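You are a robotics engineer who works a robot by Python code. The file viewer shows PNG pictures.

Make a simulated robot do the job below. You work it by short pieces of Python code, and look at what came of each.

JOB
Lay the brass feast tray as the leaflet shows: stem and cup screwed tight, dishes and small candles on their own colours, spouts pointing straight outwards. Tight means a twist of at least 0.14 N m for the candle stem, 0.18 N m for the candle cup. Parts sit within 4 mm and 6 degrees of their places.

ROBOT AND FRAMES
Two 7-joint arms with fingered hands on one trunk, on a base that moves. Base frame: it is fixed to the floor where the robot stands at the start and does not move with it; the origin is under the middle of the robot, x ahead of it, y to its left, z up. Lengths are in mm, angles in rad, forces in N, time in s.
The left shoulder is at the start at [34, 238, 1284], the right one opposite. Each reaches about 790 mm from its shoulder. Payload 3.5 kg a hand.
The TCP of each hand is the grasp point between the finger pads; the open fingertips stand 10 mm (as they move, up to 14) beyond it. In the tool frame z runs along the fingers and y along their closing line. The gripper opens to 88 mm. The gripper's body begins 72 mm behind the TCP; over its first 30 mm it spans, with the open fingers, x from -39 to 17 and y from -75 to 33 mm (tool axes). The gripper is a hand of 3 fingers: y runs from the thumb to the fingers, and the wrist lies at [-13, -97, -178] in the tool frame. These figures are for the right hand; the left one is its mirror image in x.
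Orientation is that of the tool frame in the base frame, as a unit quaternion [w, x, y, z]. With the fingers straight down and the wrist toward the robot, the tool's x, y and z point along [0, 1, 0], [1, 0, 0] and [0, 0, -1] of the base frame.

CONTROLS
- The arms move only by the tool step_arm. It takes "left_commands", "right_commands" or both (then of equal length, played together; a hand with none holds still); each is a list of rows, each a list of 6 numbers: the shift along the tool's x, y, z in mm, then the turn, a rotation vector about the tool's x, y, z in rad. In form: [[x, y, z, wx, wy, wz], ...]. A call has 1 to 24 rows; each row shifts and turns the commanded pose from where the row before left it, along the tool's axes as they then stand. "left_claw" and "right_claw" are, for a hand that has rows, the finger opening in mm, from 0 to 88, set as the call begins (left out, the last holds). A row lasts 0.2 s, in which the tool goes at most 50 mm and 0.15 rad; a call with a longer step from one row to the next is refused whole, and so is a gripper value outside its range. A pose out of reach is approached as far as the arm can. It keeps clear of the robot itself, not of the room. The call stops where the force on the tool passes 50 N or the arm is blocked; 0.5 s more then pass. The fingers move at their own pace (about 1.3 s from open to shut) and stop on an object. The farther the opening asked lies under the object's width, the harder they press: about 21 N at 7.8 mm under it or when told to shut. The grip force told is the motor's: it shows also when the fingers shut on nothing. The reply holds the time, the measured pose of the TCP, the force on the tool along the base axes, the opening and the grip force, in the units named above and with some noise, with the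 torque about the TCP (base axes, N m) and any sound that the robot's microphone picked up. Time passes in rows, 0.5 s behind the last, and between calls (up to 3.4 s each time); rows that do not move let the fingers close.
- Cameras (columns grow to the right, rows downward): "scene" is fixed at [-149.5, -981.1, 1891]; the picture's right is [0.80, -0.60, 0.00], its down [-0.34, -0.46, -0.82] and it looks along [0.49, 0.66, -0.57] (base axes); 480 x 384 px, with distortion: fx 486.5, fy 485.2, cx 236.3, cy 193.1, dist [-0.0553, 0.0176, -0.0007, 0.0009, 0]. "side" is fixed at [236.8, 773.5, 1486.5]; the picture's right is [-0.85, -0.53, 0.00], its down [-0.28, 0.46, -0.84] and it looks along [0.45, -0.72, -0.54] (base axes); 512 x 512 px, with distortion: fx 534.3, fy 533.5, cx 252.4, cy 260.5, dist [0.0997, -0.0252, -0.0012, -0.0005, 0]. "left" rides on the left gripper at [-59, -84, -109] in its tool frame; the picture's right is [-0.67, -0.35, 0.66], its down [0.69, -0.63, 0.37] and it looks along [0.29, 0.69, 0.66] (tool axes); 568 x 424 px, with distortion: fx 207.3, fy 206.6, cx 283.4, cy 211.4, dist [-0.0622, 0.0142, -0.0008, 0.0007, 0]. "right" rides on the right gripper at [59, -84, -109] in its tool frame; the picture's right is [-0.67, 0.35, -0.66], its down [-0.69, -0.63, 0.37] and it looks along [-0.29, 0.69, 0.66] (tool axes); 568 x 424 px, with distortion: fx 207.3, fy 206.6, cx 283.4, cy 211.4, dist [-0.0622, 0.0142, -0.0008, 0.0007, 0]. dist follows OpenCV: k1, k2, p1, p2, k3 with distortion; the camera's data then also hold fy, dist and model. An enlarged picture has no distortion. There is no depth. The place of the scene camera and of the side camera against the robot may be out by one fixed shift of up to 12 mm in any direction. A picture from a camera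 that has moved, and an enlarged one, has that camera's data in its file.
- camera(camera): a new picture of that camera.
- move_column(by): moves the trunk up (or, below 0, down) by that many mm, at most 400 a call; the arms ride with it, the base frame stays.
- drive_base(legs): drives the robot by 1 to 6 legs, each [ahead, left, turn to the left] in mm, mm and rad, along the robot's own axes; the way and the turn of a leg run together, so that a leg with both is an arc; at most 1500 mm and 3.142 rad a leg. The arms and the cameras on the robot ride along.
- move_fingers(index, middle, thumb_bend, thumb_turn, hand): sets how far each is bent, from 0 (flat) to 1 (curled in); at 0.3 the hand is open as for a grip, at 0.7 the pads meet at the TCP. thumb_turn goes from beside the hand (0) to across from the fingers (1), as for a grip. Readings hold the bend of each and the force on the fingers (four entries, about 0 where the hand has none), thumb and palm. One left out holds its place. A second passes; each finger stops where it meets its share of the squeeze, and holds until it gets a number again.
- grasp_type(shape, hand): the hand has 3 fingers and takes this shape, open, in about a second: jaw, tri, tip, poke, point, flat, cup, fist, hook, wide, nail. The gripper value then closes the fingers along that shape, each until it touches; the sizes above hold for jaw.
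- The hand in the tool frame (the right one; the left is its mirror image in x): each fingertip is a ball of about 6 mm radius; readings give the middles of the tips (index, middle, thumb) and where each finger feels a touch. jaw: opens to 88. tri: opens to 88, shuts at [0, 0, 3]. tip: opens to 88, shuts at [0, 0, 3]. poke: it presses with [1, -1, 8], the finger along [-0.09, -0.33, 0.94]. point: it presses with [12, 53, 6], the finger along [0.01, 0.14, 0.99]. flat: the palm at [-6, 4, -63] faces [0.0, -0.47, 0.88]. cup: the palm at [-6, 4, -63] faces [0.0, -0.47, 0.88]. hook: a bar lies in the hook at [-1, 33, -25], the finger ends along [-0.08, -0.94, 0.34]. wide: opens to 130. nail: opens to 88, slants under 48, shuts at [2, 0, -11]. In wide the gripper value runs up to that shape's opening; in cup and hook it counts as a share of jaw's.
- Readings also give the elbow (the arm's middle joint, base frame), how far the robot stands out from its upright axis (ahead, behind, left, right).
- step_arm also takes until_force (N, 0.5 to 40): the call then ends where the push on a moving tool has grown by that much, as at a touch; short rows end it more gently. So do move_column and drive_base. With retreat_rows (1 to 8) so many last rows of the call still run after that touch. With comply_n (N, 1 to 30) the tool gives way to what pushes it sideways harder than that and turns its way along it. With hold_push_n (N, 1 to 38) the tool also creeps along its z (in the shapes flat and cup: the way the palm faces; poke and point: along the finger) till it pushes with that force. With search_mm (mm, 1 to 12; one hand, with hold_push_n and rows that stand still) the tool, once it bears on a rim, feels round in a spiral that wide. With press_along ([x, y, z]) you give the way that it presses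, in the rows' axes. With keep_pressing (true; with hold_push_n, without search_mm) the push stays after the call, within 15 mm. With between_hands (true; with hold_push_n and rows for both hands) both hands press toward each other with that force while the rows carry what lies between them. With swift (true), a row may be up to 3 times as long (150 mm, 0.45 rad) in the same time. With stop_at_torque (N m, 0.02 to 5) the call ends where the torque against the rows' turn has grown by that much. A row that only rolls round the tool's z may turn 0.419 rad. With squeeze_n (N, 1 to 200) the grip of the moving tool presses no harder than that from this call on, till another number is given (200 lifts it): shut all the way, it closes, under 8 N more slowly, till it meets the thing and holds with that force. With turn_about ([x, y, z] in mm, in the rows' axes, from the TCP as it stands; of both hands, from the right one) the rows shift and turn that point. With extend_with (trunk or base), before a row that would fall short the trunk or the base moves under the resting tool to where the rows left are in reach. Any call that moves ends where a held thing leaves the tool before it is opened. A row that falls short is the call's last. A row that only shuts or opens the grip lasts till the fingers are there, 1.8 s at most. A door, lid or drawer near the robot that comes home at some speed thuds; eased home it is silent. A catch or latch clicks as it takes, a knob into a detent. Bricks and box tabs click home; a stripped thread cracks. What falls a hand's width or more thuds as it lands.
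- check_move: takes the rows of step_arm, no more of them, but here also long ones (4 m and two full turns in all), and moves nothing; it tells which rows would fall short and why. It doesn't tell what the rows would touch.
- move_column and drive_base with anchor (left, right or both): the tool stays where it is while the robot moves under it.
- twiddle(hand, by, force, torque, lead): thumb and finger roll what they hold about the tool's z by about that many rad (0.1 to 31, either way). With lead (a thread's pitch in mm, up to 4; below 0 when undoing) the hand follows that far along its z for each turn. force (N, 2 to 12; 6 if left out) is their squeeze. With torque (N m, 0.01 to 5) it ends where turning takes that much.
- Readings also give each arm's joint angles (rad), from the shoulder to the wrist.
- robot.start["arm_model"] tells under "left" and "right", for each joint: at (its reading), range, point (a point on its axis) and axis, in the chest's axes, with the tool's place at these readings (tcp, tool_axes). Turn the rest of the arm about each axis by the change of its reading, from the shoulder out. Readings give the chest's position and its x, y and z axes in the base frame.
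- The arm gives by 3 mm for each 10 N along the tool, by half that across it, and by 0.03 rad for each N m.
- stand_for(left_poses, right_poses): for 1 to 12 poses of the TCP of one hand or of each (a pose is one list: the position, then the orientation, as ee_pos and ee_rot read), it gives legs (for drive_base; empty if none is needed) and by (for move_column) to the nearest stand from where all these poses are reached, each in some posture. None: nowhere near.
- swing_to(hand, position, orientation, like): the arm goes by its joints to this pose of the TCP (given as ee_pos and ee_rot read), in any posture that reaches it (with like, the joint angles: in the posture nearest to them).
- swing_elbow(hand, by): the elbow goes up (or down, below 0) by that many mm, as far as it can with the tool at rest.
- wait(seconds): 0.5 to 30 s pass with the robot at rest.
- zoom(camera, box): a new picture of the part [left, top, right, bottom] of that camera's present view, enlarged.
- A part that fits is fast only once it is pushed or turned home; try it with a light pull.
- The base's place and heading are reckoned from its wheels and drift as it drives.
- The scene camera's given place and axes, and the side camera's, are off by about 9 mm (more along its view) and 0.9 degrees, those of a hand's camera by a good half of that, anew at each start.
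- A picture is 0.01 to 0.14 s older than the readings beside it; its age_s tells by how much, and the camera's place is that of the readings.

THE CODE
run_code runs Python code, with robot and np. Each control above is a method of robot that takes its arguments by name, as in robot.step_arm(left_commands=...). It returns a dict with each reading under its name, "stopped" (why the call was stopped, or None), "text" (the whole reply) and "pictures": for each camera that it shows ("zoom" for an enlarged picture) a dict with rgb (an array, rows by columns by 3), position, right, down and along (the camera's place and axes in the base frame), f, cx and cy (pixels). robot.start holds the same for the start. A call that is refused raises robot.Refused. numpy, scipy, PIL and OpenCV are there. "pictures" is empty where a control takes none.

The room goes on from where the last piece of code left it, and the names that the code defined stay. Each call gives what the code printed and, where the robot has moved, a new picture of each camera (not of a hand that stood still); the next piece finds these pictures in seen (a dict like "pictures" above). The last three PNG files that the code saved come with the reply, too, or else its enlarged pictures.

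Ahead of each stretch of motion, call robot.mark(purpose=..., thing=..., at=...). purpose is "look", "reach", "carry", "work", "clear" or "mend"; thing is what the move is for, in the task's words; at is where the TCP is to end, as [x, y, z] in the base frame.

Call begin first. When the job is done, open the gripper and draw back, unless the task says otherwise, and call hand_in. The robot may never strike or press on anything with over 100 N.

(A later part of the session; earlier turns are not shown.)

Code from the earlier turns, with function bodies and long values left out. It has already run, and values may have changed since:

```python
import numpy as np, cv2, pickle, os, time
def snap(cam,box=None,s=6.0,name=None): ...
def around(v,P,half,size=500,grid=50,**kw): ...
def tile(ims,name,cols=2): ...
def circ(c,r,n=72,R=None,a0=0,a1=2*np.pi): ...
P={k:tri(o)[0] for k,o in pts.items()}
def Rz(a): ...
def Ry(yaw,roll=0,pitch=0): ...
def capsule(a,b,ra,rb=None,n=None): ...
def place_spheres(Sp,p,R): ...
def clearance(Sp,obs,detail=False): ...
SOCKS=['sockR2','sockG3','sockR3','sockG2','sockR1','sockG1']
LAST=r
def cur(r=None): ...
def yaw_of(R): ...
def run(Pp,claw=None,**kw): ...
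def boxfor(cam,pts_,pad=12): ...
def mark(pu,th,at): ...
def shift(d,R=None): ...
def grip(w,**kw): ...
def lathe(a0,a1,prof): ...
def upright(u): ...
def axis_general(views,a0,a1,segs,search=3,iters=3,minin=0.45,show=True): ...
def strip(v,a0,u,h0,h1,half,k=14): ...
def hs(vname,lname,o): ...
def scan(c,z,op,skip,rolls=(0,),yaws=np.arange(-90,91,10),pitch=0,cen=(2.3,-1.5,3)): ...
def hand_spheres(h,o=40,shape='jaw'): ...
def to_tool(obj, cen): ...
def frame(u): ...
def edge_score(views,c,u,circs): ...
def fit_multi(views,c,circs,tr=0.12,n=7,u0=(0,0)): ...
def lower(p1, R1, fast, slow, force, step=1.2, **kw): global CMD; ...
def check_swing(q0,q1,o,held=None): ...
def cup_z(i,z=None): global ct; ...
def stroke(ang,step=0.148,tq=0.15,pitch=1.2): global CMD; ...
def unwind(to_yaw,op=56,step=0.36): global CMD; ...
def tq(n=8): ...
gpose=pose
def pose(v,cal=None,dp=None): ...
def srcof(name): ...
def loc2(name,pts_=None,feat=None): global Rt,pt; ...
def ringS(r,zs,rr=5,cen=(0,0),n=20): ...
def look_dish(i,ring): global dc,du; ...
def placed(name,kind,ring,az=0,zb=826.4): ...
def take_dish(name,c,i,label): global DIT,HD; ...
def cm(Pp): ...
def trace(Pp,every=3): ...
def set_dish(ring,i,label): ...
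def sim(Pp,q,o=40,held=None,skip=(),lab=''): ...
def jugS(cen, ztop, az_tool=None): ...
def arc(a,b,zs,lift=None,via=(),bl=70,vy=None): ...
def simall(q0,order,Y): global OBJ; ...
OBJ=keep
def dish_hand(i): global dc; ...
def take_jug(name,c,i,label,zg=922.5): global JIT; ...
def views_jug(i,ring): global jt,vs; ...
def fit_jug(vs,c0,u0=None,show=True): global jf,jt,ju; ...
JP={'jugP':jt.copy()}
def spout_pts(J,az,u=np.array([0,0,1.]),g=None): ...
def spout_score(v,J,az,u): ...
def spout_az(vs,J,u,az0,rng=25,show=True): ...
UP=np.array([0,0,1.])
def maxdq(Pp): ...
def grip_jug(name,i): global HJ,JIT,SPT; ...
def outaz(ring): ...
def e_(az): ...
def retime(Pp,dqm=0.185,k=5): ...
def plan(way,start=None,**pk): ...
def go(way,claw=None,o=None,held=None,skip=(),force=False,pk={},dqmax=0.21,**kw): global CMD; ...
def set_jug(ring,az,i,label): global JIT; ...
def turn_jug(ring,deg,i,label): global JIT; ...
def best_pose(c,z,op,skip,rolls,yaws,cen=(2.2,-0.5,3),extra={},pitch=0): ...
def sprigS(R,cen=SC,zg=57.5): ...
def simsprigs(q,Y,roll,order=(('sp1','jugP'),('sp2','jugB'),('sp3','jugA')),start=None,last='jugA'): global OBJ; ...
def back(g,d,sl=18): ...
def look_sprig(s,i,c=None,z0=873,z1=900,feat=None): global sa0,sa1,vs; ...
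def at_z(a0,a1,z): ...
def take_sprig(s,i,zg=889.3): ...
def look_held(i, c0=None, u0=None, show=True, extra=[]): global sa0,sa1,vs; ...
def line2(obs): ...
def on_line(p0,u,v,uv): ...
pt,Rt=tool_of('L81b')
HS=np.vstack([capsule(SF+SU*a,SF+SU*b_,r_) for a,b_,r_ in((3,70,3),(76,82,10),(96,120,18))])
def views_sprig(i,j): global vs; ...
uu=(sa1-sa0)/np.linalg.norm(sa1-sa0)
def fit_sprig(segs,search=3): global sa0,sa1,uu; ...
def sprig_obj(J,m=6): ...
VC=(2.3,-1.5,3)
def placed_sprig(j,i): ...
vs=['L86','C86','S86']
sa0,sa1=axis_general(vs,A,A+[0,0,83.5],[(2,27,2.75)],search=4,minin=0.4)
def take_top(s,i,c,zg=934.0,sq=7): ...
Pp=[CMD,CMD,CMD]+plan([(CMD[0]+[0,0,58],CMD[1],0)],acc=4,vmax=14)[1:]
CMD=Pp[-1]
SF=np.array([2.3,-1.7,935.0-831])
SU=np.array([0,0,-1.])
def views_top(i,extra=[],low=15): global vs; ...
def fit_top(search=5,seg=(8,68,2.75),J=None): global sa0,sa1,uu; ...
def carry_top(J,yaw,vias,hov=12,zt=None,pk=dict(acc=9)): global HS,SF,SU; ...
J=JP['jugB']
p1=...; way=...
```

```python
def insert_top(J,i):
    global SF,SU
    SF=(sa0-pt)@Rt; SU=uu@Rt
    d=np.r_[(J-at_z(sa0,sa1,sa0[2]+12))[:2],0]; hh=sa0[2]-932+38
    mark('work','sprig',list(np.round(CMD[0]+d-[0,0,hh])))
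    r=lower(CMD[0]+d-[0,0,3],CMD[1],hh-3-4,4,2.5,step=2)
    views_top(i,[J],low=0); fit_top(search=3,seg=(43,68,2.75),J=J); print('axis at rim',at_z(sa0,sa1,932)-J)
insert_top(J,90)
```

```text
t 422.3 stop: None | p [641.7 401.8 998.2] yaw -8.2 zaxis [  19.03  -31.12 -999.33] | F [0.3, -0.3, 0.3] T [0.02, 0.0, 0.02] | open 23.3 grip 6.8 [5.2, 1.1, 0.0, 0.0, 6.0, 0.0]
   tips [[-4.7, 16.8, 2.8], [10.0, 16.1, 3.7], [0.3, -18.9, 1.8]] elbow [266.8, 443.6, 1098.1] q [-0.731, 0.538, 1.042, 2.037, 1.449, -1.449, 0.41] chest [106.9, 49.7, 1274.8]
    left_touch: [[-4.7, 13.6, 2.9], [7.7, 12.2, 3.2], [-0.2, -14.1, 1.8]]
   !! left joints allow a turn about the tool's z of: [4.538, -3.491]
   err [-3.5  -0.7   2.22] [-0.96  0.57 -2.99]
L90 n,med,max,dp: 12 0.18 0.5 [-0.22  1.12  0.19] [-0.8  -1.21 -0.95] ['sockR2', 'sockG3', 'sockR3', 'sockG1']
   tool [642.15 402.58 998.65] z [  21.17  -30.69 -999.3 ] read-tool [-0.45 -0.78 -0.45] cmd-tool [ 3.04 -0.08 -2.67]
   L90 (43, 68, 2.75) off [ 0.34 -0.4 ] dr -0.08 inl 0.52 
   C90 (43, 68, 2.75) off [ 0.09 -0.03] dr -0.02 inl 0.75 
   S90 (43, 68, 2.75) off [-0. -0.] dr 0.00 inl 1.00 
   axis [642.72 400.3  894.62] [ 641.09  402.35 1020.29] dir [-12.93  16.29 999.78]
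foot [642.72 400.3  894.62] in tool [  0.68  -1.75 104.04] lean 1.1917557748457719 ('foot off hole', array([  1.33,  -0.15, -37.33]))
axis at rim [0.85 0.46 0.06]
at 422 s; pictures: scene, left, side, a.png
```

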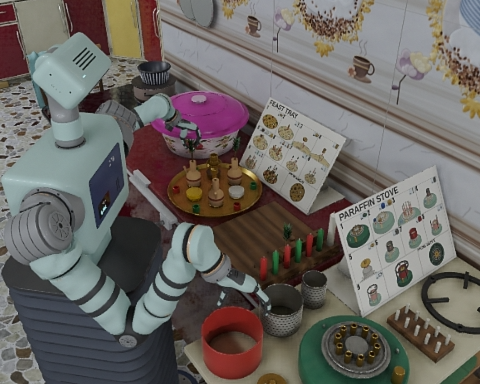

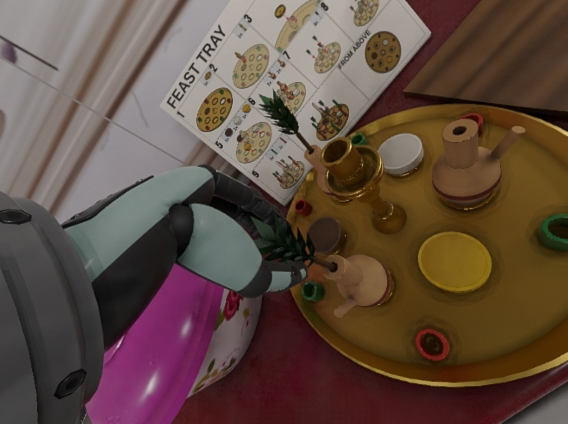

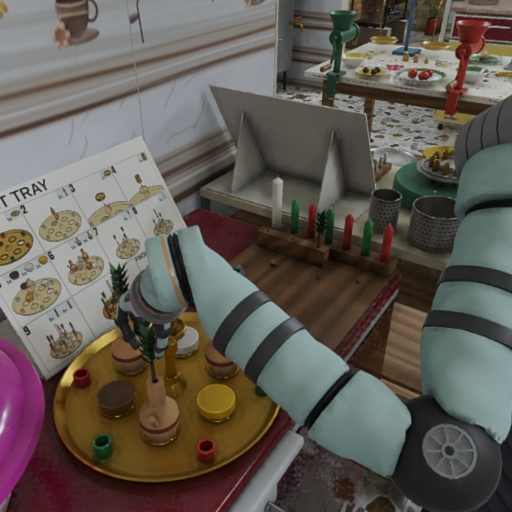

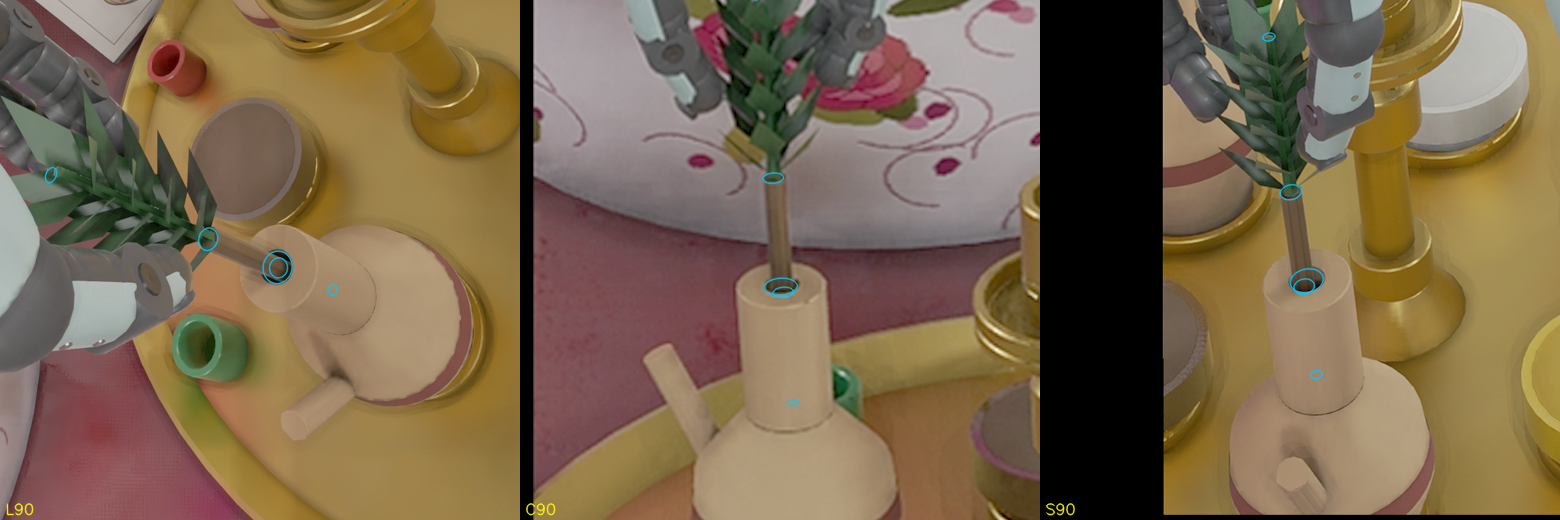

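```python
mark('clear','sprig',list(np.round(CMD[0]+[0,0,60])))
r=grip(54); OBJ['sjugB']=sprig_obj(J)
scan(P['sp1'],934,42,('sp1',),yaws=np.arange(-75,16,15))
h=gpose(P['sp1'],983,-25,VC)
way=[(CMD[0]+[0,0,62],CMD[1],(14,30)),([640,250,1055],Ry(-26),60),(np.r_[h[0][:2],1030],h[1],(70,30)),(h[0],h[1],0)]
Pp=plan(way,acc=11); sim(Pp,LAST['left_joint angles'],54,skip=('sjugB',)); print([round(clearance(place_spheres(hand_spheres('left',54),p_,R_),{'s':OBJ['sjugB']},True)[0]) for p_,R_ in Pp]); cm(Pp)
```

```text
t 423.8 stop: None | p [641.7 401.8 998.3] yaw -8.2 zaxis [  19.03  -31.12 -999.33] | F [0.0, 1.1, -1.0] T [-0.03, 0.02, -0.01] | open 53.0 grip 0.1 [0.0, 0.0, 0.0, 0.0, 0.1, 0.1]
   tips [[-5.7, 32.3, 4.1], [10.3, 32.6, 3.5], [1.2, -32.9, 3.4]] elbow [266.8, 443.6, 1098.1] q [-0.731, 0.539, 1.042, 2.037, 1.449, -1.449, 0.412] chest [106.9, 49.8, 1274.9]
    left_mean force: [-0.08, -0.08, -0.02]
   !! left joints allow a turn about the tool's z of: [4.538, -3.491]
roll 0 -75:3c4 -60:5c4 -45:12 -30:18 -15:22 0:29 15:27
         n20 ok=1 {'hand': (13, 'sp1', 20), 'arm': (139, 'jugA', 20), 'held': (999,)} lim (0.14, 4) |q6|>1.45 dq 0.19 elb [ 553.  198. 1100.] [ 0.6  0.8 -0.5  1.9  1.  -1.9  1.7]
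[-1, -1, -1, 7, 19, 43, 75, 110, 146, 184, 215, 245, 275, 308, 343, 379, 411, 432, 439, 436, 434]
every row is in reach
at 424 s; pictures: scene, left, side
```

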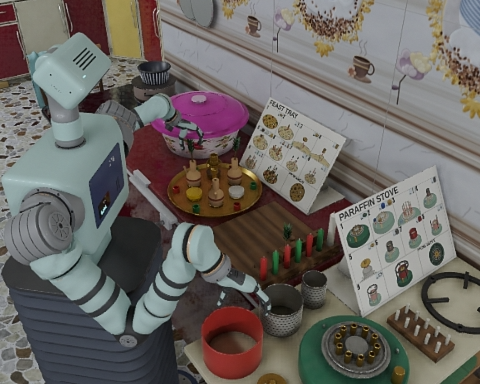

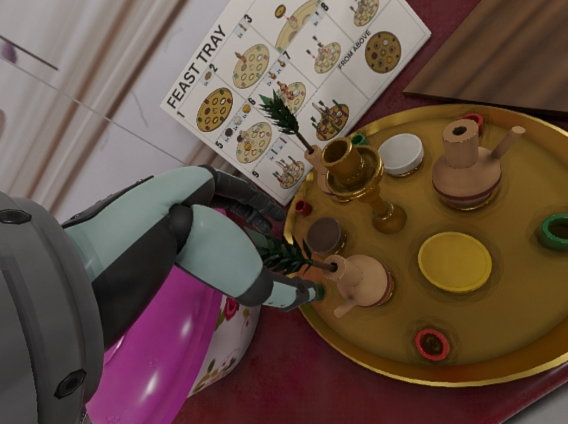

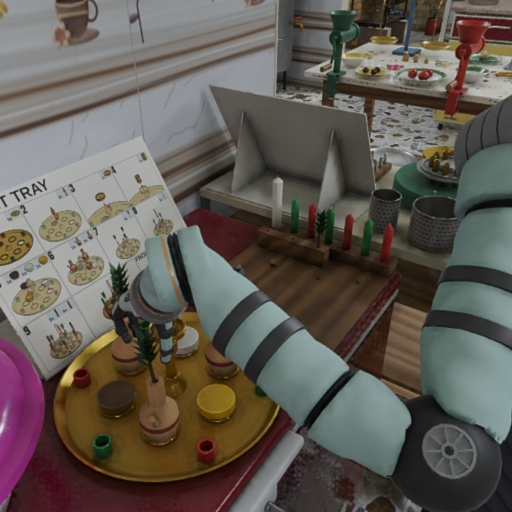

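```python
mark('reach','sprig',list(np.round(h[0])))
r=go(way,skip=('sjugB',),pk=dict(acc=11))
placed_sprig('jugB',91); spout_az(['C91jugB','S91jugB'],jt,UP,outaz('ringS2'),rng=12,show=False)
c=P['sp1']; A=np.r_[c[:2],873]
loc2('L91',pts_=[A,A+[0,0,95]],feat=SOCKS)
snap('scene',boxfor('scene',[A,A+[0,0,100]],pad=16),name='C91'); vs=['L91','C91']
sa0,sa1=axis_general(vs,A,A+[0,0,83.5],{'L91':[(2,27,2.75),(60,80,1.5)],'C91':[(16,27,2.75)]},search=4,minin=0.4)
tile([around(v,(sa0+sa1)/2,55,size=500,grid=0,gamma=0.6,curves=lathe(sa0,sa1,[(2.75,0),(2.75,28.5),(1.5,83.5)])) for v in vs],'a',2)
```

```text
rows 20 ik True {'hand': (12.2, 'sp1', 'row20', 20), 'arm': (138.7, 'jugA', 'row20', 12), 'held': (999,)} end elbow [ 552.98  197.77 1099.67] q [ 0.59  0.76 -0.55  1.87  1.   -1.89  1.67]
   max dq 0.19
t 428.8 stop: None | p [ 651.3 -133.6  988. ] yaw -25.2 zaxis [   6.14    1.53 -999.98] | F [0.7, 0.8, -0.7] T [-0.03, -0.02, 0.02] | open 53.0 grip 0.1 [0.0, 0.0, 0.0, 0.0, 0.0, 0.1]
   tips [[-5.7, 32.3, 4.1], [10.3, 32.6, 3.5], [1.2, -32.9, 3.4]] elbow [552.2, 197.3, 1096.2] q [0.576, 0.757, -0.538, 1.911, 1.007, -1.93, 1.693] chest [107.8, 47.5, 1273.4]
   !! left joints allow a turn about the tool's z of: [5.236, -1.571]
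   err [-4.8   0.35  2.  ] [ 1.54 -6.14 -2.85]
   body [641.46 400.27 931.84] tilt [ 3.41 -5.6 ] [('C91jugB', 4.4, 0.52), ('C91jugB', 12.1, 0.1), ('C91jugB', 12.1, 1.0), ('C91jugB', 28.18, 0.97), ('C91jugB', 28.67, 1.0), ('S91jugB', 4.4, 0.55), ('S91jugB', 12.1, 0.76), ('S91jugB', 12.1, 0.86), ('S91jugB', 28.18, 0.88), ('S91jugB', 28.67, 1.0)]
top [641.46 400.27 931.84] foot [641.1  400.86 825.84] tilt deg 0.38
jug moved [ 0.08 -0.19 -0.11]
   C91jugB (43, 69, 2.75) off [-1.41  0.92] dr -0.22 inl 0.67 
   S91jugB (43, 69, 2.75) off [ 0.03 -0.04] dr 0.05 inl 0.92 
   axis [638.14 401.5  892.18] [ 652.46  400.99 1017.06] dir [113.94  -4.07 993.48]
lean 6.5 foot off [ -3.24   1.05 -39.76]
spout az 122.0 [('C91jugB', 121.0, 11.0), ('S91jugB', 122.3, 12.3)]
   (no features) tool [ 652.23 -133.28  988.04] cmd-tool [ 3.87 -0.67 -2.04]
   L91 (2, 27, 2.75) off [-0.   -0.01] dr 0.20 inl 0.88 
   L91 (60, 80, 1.5) off [ 0.08 -0.05] dr -0.20 inl 0.65 
   C91 (16, 27, 2.75) off [-0.01  0.01] dr -0.06 inl 0.77 
   axis [ 655.62 -130.92  873.  ] [ 655.68 -130.91  956.5 ] dir [   0.72    0.16 1000.  ]
at 429 s; pictures: scene, left, side, b.png, a.png
```

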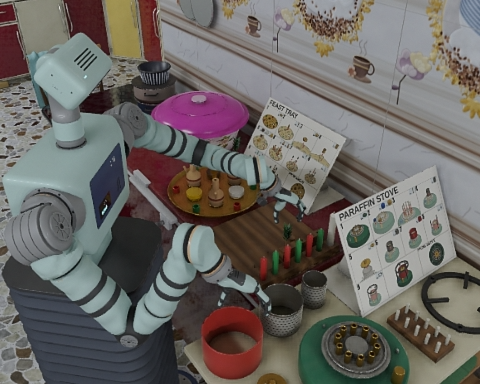

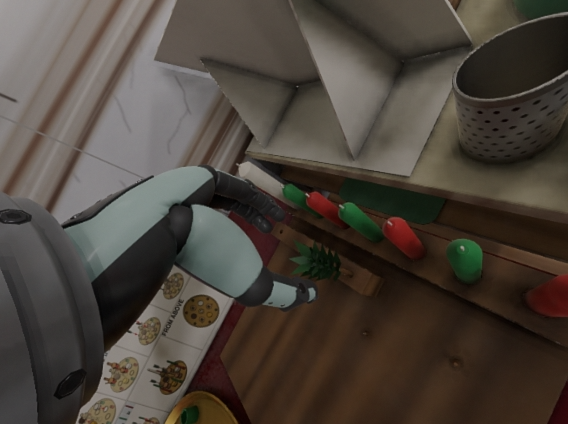

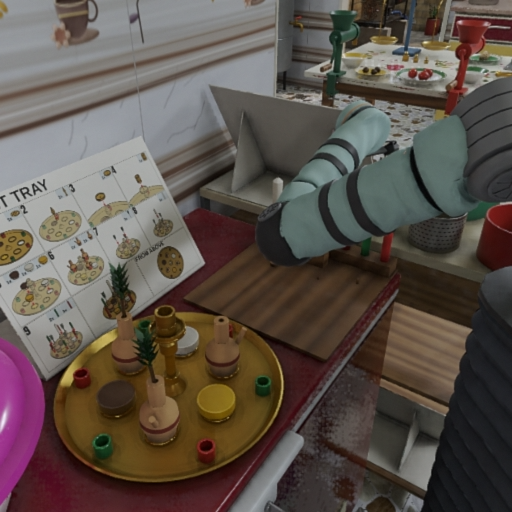

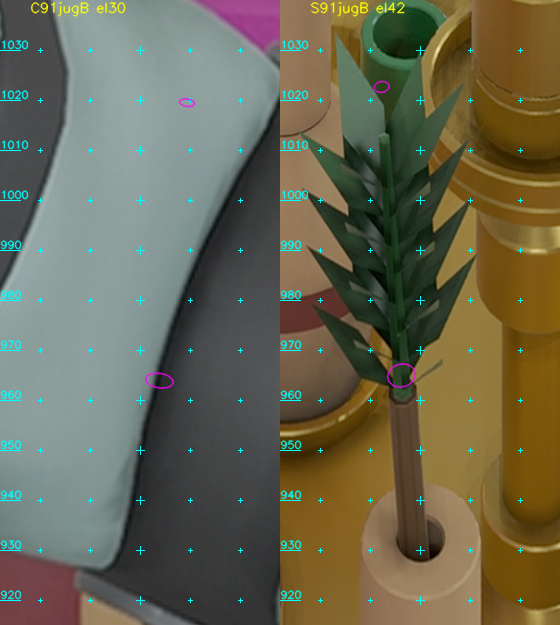

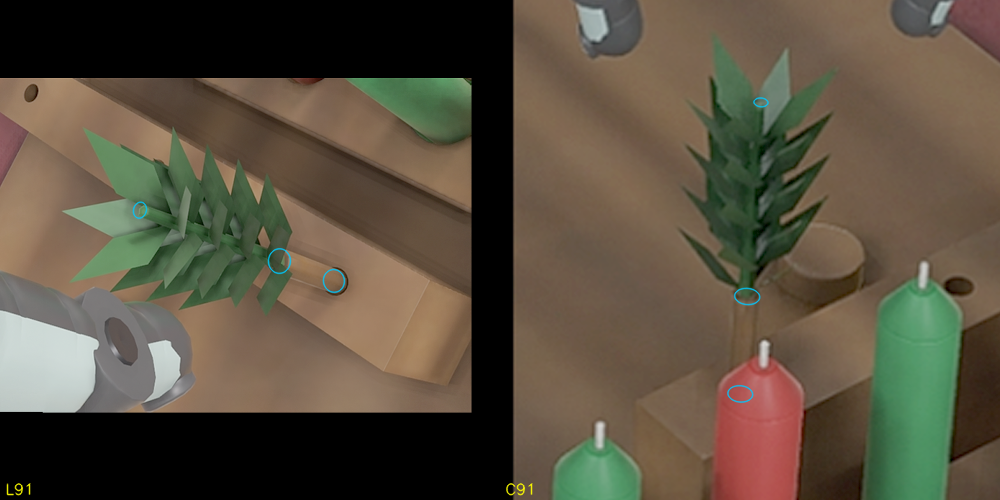

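```python
c=at_z(sa0,sa1,934); d=to_tool(c,(1.8,-1.5,3)); print(d)
mark('reach','sprig',list(np.round(CMD[0]+d)))
go([(CMD[0]+[d[0],d[1],-8],CMD[1],5),shift(d)+(0,)],claw=40,skip=('sp1',),pk=dict(acc=6,vmax=16))
r=grip(0,squeeze_n=7); zt=cur()[0][2]
assert 19<r['left_opening']<28
mark('carry','sprig',list(np.round(CMD[0]+[0,0,60])))
Pp=[CMD,CMD,CMD]+plan([(CMD[0]+[0,0,58],CMD[1],0)],acc=4,vmax=14)[1:]
r=run(Pp); CMD=Pp[-1]; OBJ.pop('sp1')
SF=np.array([1.8,-1.7,zt-831]); SU=np.array([0,0,-1.])
views_top(92); vs=vs[:2]; fit_top()
J=JP['jugA']
way,p1=carry_top(J,-35,[([655,-40,1045],None,50),([648,120,1058],None,70)])
```

```text
[  4.01   0.09 -51.04]
rows 6 ik True {'hand': (16.8, 'c5', 'row6', 35), 'arm': (128.9, 'jugA', 'row6', 12), 'held': (999,)} end elbow [ 542.36  202.22 1083.92] q [ 0.53  0.73 -0.6   1.79  0.85 -1.71  1.61]
   max dq 0.05
t 430.3 stop: None | p [ 656.3 -134.8  936. ] yaw -25.2 zaxis [   4.45    0.46 -999.99] | F [-0.4, -0.1, 0.1] T [0.03, 0.01, 0.01] | open 39.2 grip 0.0 [0.0, 0.0, 0.1, 0.0, 0.0, 0.0]
   tips [[-4.4, 26.0, 3.1], [8.7, 26.0, 3.5], [0.2, -26.4, 2.2]] elbow [539.8, 205.6, 1082.8] q [0.524, 0.731, -0.595, 1.815, 0.848, -1.74, 1.623] chest [107.8, 47.6, 1273.4]
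   !! left joints allow a turn about the tool's z of: [5.061, -1.92]
   err [-3.81 -0.94  1.04] [ 0.46 -4.45 -2.85]
t 431.8 stop: None | p [ 656.2 -134.9  936.1] yaw -25.2 zaxis [   6.14    1.53 -999.98] | F [-0.2, 0.2, 0.5] T [0.02, 0.02, 0.0] | open 25.5 grip 5.3 [4.2, 1.7, 0.1, 0.0, 6.1, 0.0]
   tips [[-5.1, 17.0, 2.8], [9.1, 16.9, 2.7], [-0.4, -19.0, 2.8]] elbow [539.8, 205.6, 1082.8] q [0.524, 0.731, -0.595, 1.815, 0.848, -1.74, 1.623] chest [107.8, 47.5, 1273.4]
    left_mean force: [-0.21, -0.29, 0.11]
    left_touch: [[-3.4, 12.9, 3.1], [8.3, 13.1, 3.1], [0.4, -13.9, 2.3]]
   !! left joints allow a turn about the tool's z of: [5.061, -1.92]
t 434.1 stop: None | p [ 656.4 -132.8  994.7] yaw -25.2 zaxis [   6.14    1.53 -999.98] | F [0.8, -0.3, 0.7] T [-0.01, -0.01, 0.0] | open 25.5 grip 4.6 [3.0, 1.4, 0.1, 0.1, 4.1, 0.0]
   tips [[-5.1, 17.0, 2.8], [9.1, 16.9, 2.7], [0.1, -19.9, 1.8]] elbow [551.9, 198.5, 1098.5] q [0.579, 0.752, -0.511, 1.909, 1.025, -1.948, 1.679] chest [107.8, 47.5, 1273.4]
    left_touch: [[-4.3, 13.0, 3.0], [7.9, 12.9, 2.9], [1.0, -14.3, 2.3]]
   !! left joints allow a turn about the tool's z of: [5.236, -0.698]
   err [-3.71  1.06  1.74] [ 1.54 -6.14 -2.85]
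   (no features) tool [ 656.75 -132.32  995.11] cmd-tool [ 3.36 -1.54 -2.15]
   L92 (8, 68, 2.75) off [-0.  0.] dr 0.20 inl 0.71 
   C92 (8, 68, 2.75) off [-0.    0.17] dr 0.13 inl 0.62 
   axis [ 657.17 -128.53  890.03] [ 656.8  -130.56 1015.71] dir [ -3.01 -16.19 999.86]
foot [ 657.17 -128.53  890.03] in tool [  3.17  -1.75 105.09] lean 0.9436433781715831 
         n16 ok=1 {'hand': (53, 'c4', 0), 'arm': (101, 'sjugB', 6), 'held': (11, 'jugA', 16)} lim (0.17, 4) |q6|>1.42 dq 0.19 elb [ 346.  473. 1155.] [-0.7  0.9  0.8  2.2  1.6 -1.4  0.5]
         n11 ok=1 {'hand': (71, 'c4', 0), 'arm': (101, 'sjugB', 4), 'held': (24, 'jugA', 11)} lim (0.17, 4) |q6|>1.44 dq 0.19 elb [ 367.  471. 1163.] [-0.7  1.   0.8  2.3  1.6 -1.4  0.7]
every row is in reach
at 434 s; pictures: scene, left, side, a.png
```

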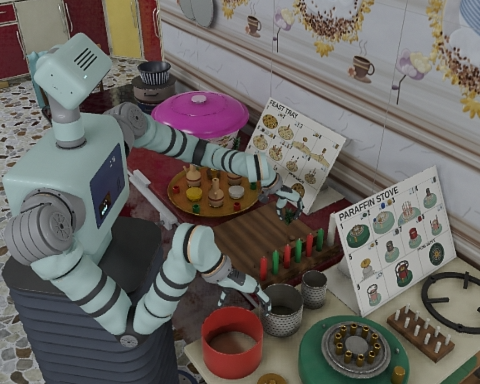

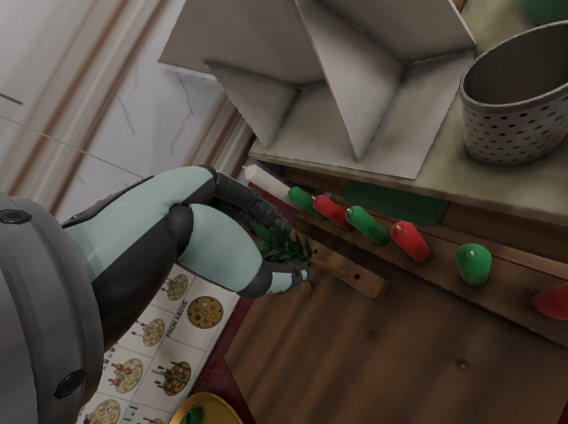

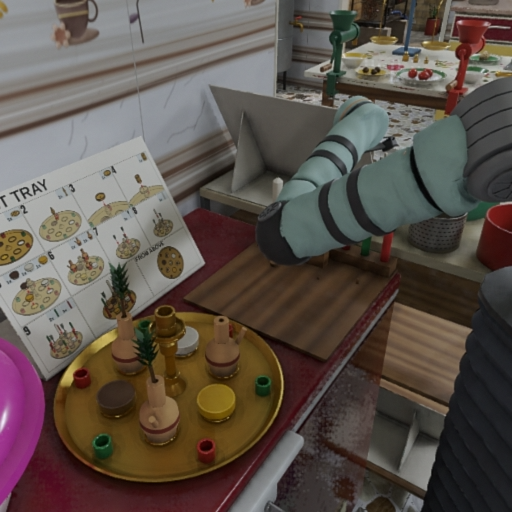

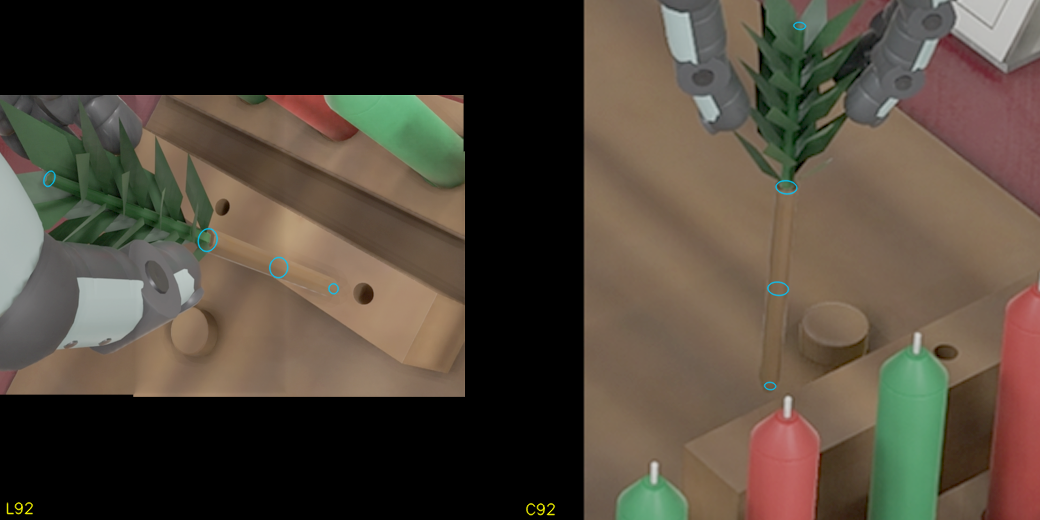

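```python
mark('carry','sprig',list(np.round(p1-[0,0,50])))
r=go(way,held=HS,pk=dict(acc=9))
views_top(93,[J]); fit_top(J=J)
```

```text
rows 16 ik True {'hand': (52.8, 'c4', 'row0', 42), 'arm': (101.3, 'sjugB', 'row6', 12), 'held': (10.6, 'jugA', 'row16', 0)} end elbow [ 346.17  473.07 1155.35] q [-0.73  0.89  0.84  2.25  1.6  -1.42  0.52]
   max dq 0.19
t 438.4 stop: None | p [ 640.6  243.9 1049.8] yaw -35.1 zaxis [  -3.41  -10.78 -999.94] | F [0.2, 0.9, 0.7] T [-0.01, 0.01, 0.03] | open 22.0 grip 4.3 [2.8, 1.9, 0.0, 0.1, 4.2, 0.0]
   tips [[-5.5, 15.9, 2.8], [9.0, 17.2, 3.5], [-1.3, -19.6, 3.3]] elbow [341.8, 470.8, 1148.5] q [-0.71, 0.859, 0.864, 2.265, 1.62, -1.487, 0.532] chest [106.2, 50.1, 1272.0]
    left_touch: [[-2.8, 11.8, 2.9], [8.0, 12.6, 3.4], [1.1, -15.0, 2.8]]
   !! left joints allow a turn about the tool's z of: [1.92, -1.396]
   err [-3.51  1.17  1.71] [ 4.63 -2.39 -2.2 ]
L93 n,med,max,dp: 2 0.01 0.0 [-0.25  0.09  0.71] [-0.11 -0.15  0.13] ['sockG2', 'sockR1']
   tool [ 640.7   244.12 1050.95] z [  -3.78   -9.21 -999.95] read-tool [-0.1  -0.22 -1.15] cmd-tool [ 3.41 -1.39 -2.86]
   L93 (8, 68, 2.75) off [-0.03  0.02] dr 0.07 inl 1.00 
   C93 (8, 68, 2.75) off [-0.36  0.53] dr 0.25 inl 0.58 
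   S93 (8, 68, 2.75) off [-0.01  0.02] dr -0.09 inl 0.88 
   axis [639.83 246.75 945.85] [ 642.43  247.54 1071.52] dir [ 20.7    6.33 999.77]
foot [639.83 246.75 945.85] in tool [  2.66  -2.46 105.07] lean 1.240328075454384 ('foot off hole', array([-1.76,  2.33, 13.89]))
at 438 s; pictures: scene, left, side, a.png
```

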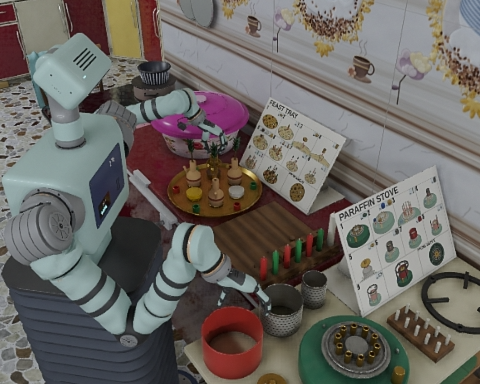

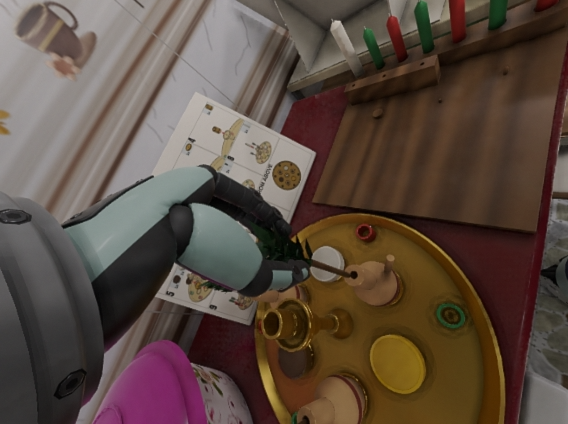

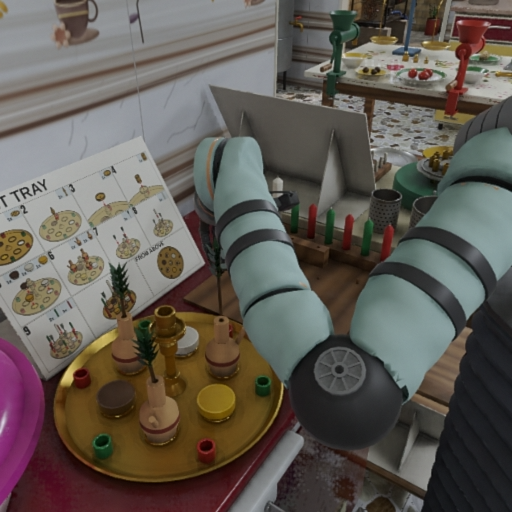

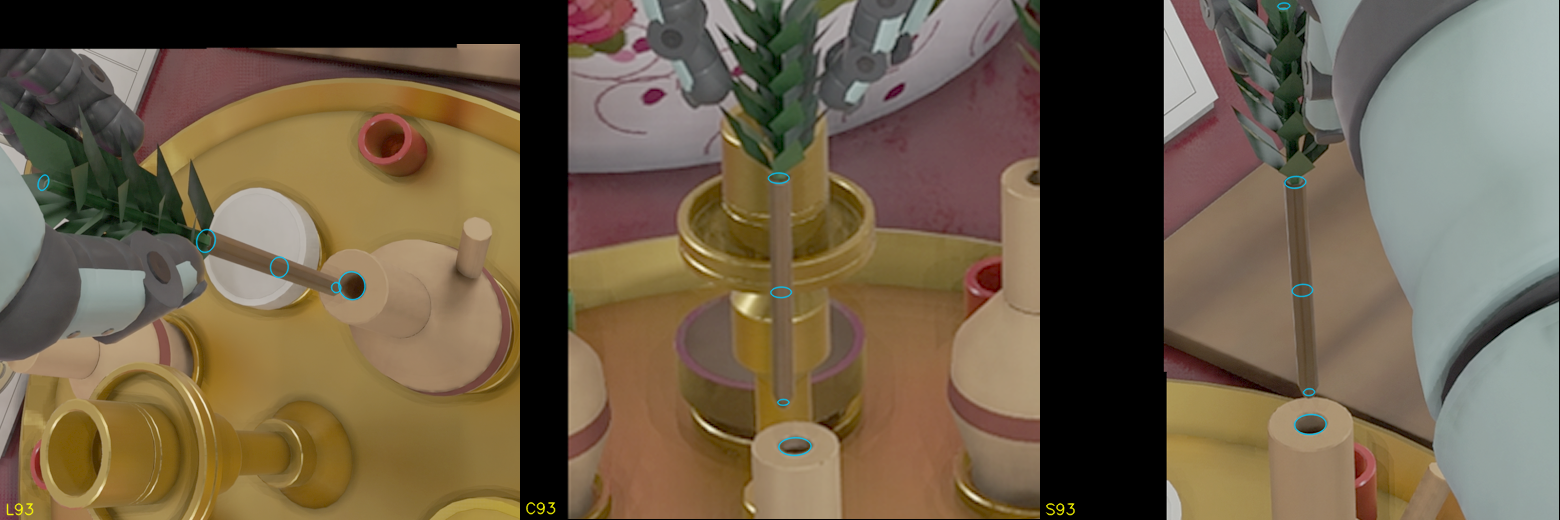

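```python
insert_top(J,94)
```

```text
t 442.3 stop: None | p [642.5 239.8 998. ] yaw -35.1 zaxis [  -3.41  -10.78 -999.94] | F [0.7, -0.1, 0.7] T [0.01, -0.03, 0.02] | open 22.2 grip 4.9 [2.2, 2.2, 0.0, 0.1, 4.0, 0.0]
   tips [[-5.5, 15.9, 2.8], [9.0, 17.2, 3.5], [0.4, -19.1, 3.2]] elbow [326.7, 448.0, 1111.9] q [-0.646, 0.742, 0.723, 2.218, 1.463, -1.428, 0.428] chest [107.3, 50.3, 1273.1]
    left_touch: [[-3.2, 12.4, 3.1], [8.5, 13.1, 2.5], [0.7, -15.0, 2.9]]
   !! left joints allow a turn about the tool's z of: [4.538, -1.222]
   err [-3.12 -0.52  1.76] [ 4.63 -2.39 -2.2 ]
L94 n,med,max,dp: 2 0.02 0.0 [-0.68  0.79 -0.17] [ 0.9   0.88 -1.53] ['sockG2', 'sockR1']
   tool [642.2  240.03 998.85] z [  -4.43   -8.84 -999.95] read-tool [ 0.3  -0.23 -0.85] cmd-tool [ 3.42  0.3  -2.61]
   L94 (43, 68, 2.75) off [ 0.01 -0.01] dr 0.05 inl 0.98 
   C94 (43, 68, 2.75) off [0.23 0.03] dr 0.42 inl 0.79 X
   S94 (43, 68, 2.75) off [-0.01  0.  ] dr -0.06 inl 0.85 
   axis [641.9  242.87 893.74] [ 644.    243.9  1019.42] dir [ 16.68   8.16 999.83]
foot [641.9  242.87 893.74] in tool [  3.18  -2.04 105.08] lean 1.0641160315480647 ('foot off hole', array([  0.32,  -1.54, -38.22]))
axis at rim [ 0.96 -1.23  0.04]
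at 442 s; pictures: scene, left, side, a.png
```

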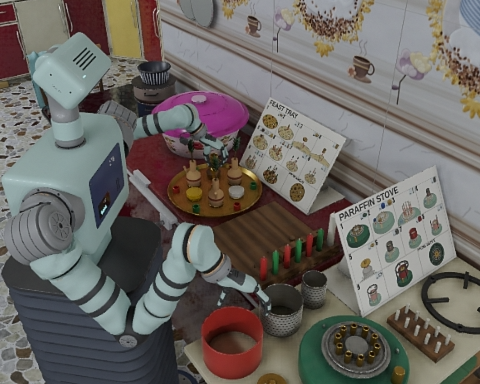

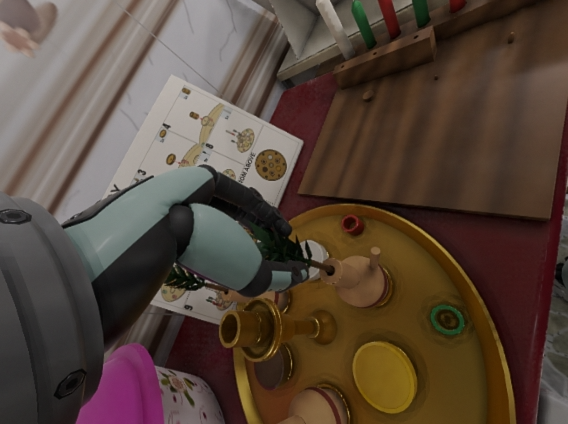

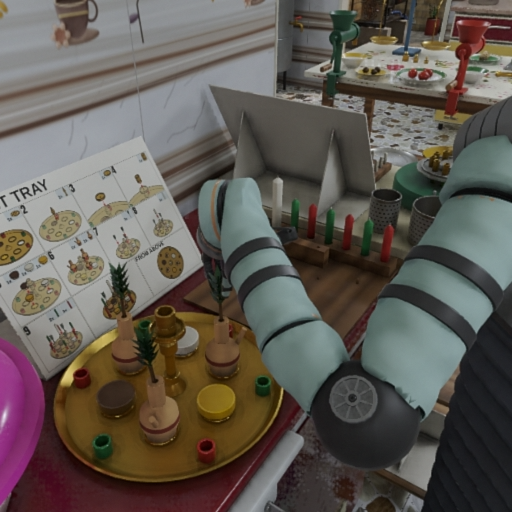

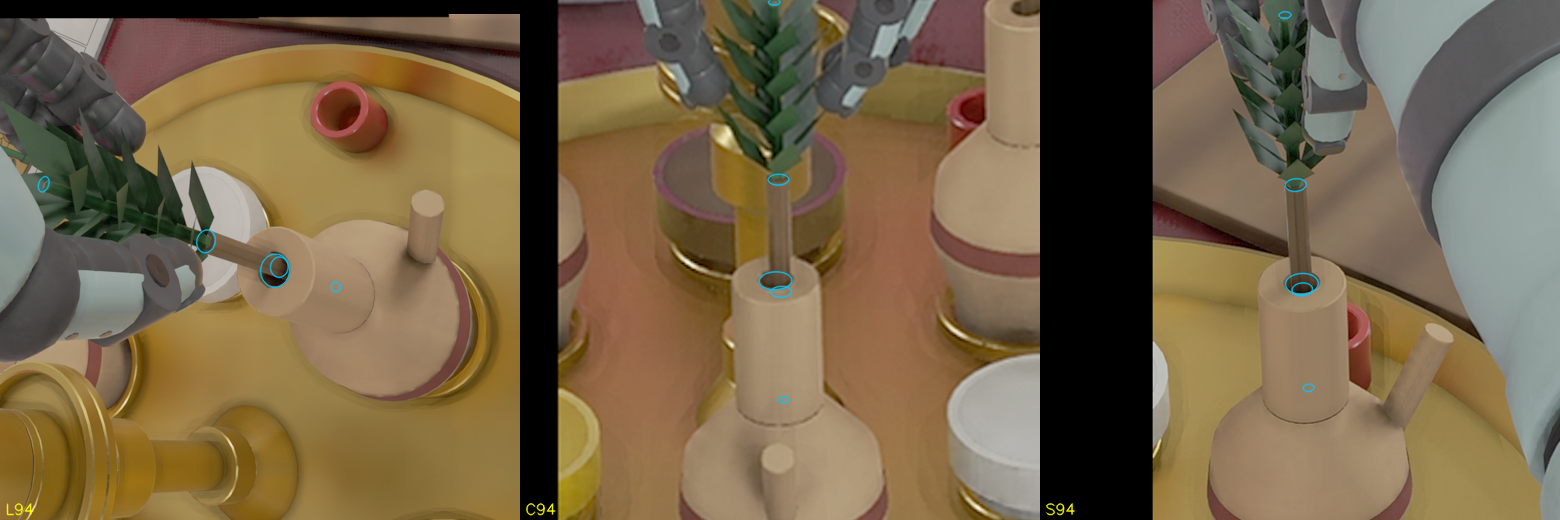

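```python
for n in ['go','plan','path','run','sim','cm','grip','shift','lower','gpose','arc','back','scan','best_pose','to_tool','upright','aim','do','cur','cyl_of','sprig_obj','heldS','capsule']:
    try:
        s=srcof(n)
        if s: print(s)
    except Exception as e:
        print(n,'ERR',e)
```

```text
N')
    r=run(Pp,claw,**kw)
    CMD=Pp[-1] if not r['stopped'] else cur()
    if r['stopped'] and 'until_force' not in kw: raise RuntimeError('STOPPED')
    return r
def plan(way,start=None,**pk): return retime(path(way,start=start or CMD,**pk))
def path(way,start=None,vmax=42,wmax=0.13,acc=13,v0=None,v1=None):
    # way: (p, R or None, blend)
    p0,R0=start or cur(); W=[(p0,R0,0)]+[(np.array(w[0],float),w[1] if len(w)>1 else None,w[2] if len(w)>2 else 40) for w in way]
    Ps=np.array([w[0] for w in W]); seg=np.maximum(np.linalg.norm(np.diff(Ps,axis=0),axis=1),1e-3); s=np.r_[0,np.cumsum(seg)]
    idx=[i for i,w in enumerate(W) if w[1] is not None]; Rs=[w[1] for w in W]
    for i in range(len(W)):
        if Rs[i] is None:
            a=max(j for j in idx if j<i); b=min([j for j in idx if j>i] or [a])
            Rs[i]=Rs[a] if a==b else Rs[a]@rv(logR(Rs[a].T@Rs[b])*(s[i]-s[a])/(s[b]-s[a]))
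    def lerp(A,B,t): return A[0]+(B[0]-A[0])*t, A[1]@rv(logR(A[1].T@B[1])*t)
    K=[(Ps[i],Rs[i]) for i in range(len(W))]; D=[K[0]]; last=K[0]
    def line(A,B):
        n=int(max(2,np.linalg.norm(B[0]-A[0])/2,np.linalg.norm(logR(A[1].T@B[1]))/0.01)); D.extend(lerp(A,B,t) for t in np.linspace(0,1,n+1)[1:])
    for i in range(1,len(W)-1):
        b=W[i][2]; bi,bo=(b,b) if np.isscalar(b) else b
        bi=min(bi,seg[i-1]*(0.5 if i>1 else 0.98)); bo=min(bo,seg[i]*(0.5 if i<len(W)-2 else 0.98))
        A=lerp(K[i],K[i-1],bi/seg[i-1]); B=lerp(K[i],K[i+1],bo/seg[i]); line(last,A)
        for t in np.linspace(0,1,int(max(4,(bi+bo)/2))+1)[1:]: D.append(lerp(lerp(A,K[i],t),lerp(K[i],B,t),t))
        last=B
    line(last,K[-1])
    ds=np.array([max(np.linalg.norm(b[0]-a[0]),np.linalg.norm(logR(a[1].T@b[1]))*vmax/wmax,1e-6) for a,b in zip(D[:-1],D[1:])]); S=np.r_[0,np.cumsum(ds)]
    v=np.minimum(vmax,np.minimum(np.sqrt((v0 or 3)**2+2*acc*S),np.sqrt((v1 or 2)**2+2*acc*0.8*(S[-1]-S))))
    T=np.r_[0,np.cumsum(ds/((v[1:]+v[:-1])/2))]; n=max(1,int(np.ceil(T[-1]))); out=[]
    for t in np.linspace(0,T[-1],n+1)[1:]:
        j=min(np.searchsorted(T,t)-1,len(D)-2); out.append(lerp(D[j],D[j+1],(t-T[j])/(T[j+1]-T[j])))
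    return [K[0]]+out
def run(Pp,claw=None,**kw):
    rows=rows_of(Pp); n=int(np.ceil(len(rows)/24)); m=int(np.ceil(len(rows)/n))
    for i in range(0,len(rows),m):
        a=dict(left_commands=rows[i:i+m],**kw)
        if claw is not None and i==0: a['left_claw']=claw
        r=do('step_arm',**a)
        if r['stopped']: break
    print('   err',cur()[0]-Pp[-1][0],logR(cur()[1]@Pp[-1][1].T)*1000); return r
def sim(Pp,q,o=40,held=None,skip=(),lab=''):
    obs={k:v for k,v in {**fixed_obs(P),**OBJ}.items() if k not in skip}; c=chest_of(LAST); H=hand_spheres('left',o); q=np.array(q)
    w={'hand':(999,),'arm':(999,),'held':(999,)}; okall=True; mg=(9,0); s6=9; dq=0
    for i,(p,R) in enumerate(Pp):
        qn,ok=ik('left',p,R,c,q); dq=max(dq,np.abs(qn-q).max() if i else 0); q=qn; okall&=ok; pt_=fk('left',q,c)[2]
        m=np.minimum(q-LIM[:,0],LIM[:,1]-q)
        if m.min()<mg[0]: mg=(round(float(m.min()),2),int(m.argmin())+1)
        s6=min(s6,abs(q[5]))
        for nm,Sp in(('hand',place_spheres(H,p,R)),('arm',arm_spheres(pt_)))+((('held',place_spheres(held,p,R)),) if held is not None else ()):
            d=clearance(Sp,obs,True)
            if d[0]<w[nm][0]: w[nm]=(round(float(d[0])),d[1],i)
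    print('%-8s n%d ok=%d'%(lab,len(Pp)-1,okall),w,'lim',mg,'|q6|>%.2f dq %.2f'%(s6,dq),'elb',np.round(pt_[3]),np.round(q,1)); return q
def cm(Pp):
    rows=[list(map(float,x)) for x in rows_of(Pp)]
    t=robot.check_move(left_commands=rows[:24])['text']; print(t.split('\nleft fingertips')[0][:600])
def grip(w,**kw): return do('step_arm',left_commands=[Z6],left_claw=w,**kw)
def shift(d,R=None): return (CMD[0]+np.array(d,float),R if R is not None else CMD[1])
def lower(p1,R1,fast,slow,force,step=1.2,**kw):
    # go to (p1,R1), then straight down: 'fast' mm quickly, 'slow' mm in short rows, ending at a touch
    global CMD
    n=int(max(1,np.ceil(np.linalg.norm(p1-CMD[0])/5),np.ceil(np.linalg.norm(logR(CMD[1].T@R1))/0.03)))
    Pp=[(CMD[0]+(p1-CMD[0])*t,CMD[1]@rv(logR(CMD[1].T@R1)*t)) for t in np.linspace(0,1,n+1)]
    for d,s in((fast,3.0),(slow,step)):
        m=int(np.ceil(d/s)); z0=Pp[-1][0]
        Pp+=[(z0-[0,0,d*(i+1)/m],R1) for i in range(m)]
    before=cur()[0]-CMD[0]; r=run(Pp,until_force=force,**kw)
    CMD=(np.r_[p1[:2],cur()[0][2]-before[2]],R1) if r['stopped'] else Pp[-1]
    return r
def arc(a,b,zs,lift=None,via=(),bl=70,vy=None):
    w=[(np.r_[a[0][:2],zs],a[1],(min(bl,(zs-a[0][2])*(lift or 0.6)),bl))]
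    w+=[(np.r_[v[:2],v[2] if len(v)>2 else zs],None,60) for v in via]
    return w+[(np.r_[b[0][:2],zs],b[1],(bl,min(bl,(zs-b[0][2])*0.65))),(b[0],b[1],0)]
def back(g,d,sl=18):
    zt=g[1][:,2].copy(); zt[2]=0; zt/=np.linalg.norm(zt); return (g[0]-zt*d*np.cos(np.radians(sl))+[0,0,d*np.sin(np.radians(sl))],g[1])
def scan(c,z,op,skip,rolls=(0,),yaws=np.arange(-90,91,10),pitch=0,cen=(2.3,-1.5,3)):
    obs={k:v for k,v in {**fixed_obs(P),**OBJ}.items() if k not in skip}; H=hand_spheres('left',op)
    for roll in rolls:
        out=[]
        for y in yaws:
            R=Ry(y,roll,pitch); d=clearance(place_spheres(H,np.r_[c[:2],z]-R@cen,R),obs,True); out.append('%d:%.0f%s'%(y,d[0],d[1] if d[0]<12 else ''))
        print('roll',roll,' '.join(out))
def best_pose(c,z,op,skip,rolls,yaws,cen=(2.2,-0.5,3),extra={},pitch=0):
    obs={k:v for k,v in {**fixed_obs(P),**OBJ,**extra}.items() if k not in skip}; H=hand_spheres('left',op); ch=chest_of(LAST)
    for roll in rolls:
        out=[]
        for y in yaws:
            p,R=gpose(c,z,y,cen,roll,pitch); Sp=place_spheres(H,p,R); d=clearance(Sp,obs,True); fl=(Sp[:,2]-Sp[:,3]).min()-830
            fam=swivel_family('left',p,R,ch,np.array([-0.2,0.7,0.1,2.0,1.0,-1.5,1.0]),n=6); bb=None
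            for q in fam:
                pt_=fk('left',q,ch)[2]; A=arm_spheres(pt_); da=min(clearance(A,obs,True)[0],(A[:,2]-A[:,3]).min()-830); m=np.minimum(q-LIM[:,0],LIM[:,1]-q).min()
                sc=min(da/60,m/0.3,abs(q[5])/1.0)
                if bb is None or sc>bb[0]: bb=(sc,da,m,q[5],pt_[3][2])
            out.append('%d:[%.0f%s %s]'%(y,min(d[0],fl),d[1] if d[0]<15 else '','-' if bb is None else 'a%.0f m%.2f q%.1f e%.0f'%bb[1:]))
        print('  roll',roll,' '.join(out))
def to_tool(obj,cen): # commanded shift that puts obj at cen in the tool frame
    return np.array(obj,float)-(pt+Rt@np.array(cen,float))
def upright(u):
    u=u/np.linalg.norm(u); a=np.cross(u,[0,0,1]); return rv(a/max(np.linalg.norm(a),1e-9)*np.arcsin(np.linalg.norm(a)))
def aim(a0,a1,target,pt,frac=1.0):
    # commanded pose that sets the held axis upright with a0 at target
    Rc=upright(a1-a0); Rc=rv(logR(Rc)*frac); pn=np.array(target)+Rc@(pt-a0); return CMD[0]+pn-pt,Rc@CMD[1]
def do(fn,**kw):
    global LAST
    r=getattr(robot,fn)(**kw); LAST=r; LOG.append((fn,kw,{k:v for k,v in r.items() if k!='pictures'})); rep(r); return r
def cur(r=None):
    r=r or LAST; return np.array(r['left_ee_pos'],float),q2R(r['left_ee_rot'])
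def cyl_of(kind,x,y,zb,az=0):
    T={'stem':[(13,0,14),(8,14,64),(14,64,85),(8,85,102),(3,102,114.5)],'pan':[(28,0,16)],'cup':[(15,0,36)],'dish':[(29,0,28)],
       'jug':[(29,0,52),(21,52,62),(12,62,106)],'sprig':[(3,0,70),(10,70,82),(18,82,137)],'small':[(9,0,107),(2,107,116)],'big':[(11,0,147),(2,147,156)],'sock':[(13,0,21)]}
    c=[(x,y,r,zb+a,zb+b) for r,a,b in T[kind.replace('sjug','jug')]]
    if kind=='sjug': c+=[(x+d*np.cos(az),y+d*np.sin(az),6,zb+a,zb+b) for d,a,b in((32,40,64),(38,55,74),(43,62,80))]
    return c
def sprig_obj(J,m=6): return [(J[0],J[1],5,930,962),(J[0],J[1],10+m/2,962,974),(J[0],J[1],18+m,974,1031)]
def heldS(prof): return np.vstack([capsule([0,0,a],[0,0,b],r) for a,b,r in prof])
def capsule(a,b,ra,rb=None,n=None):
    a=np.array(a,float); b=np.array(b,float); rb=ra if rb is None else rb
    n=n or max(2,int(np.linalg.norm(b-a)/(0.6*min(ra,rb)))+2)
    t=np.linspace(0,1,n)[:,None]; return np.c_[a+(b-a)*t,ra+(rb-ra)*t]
at 442 s; pictures: none, as the robot has not moved
```

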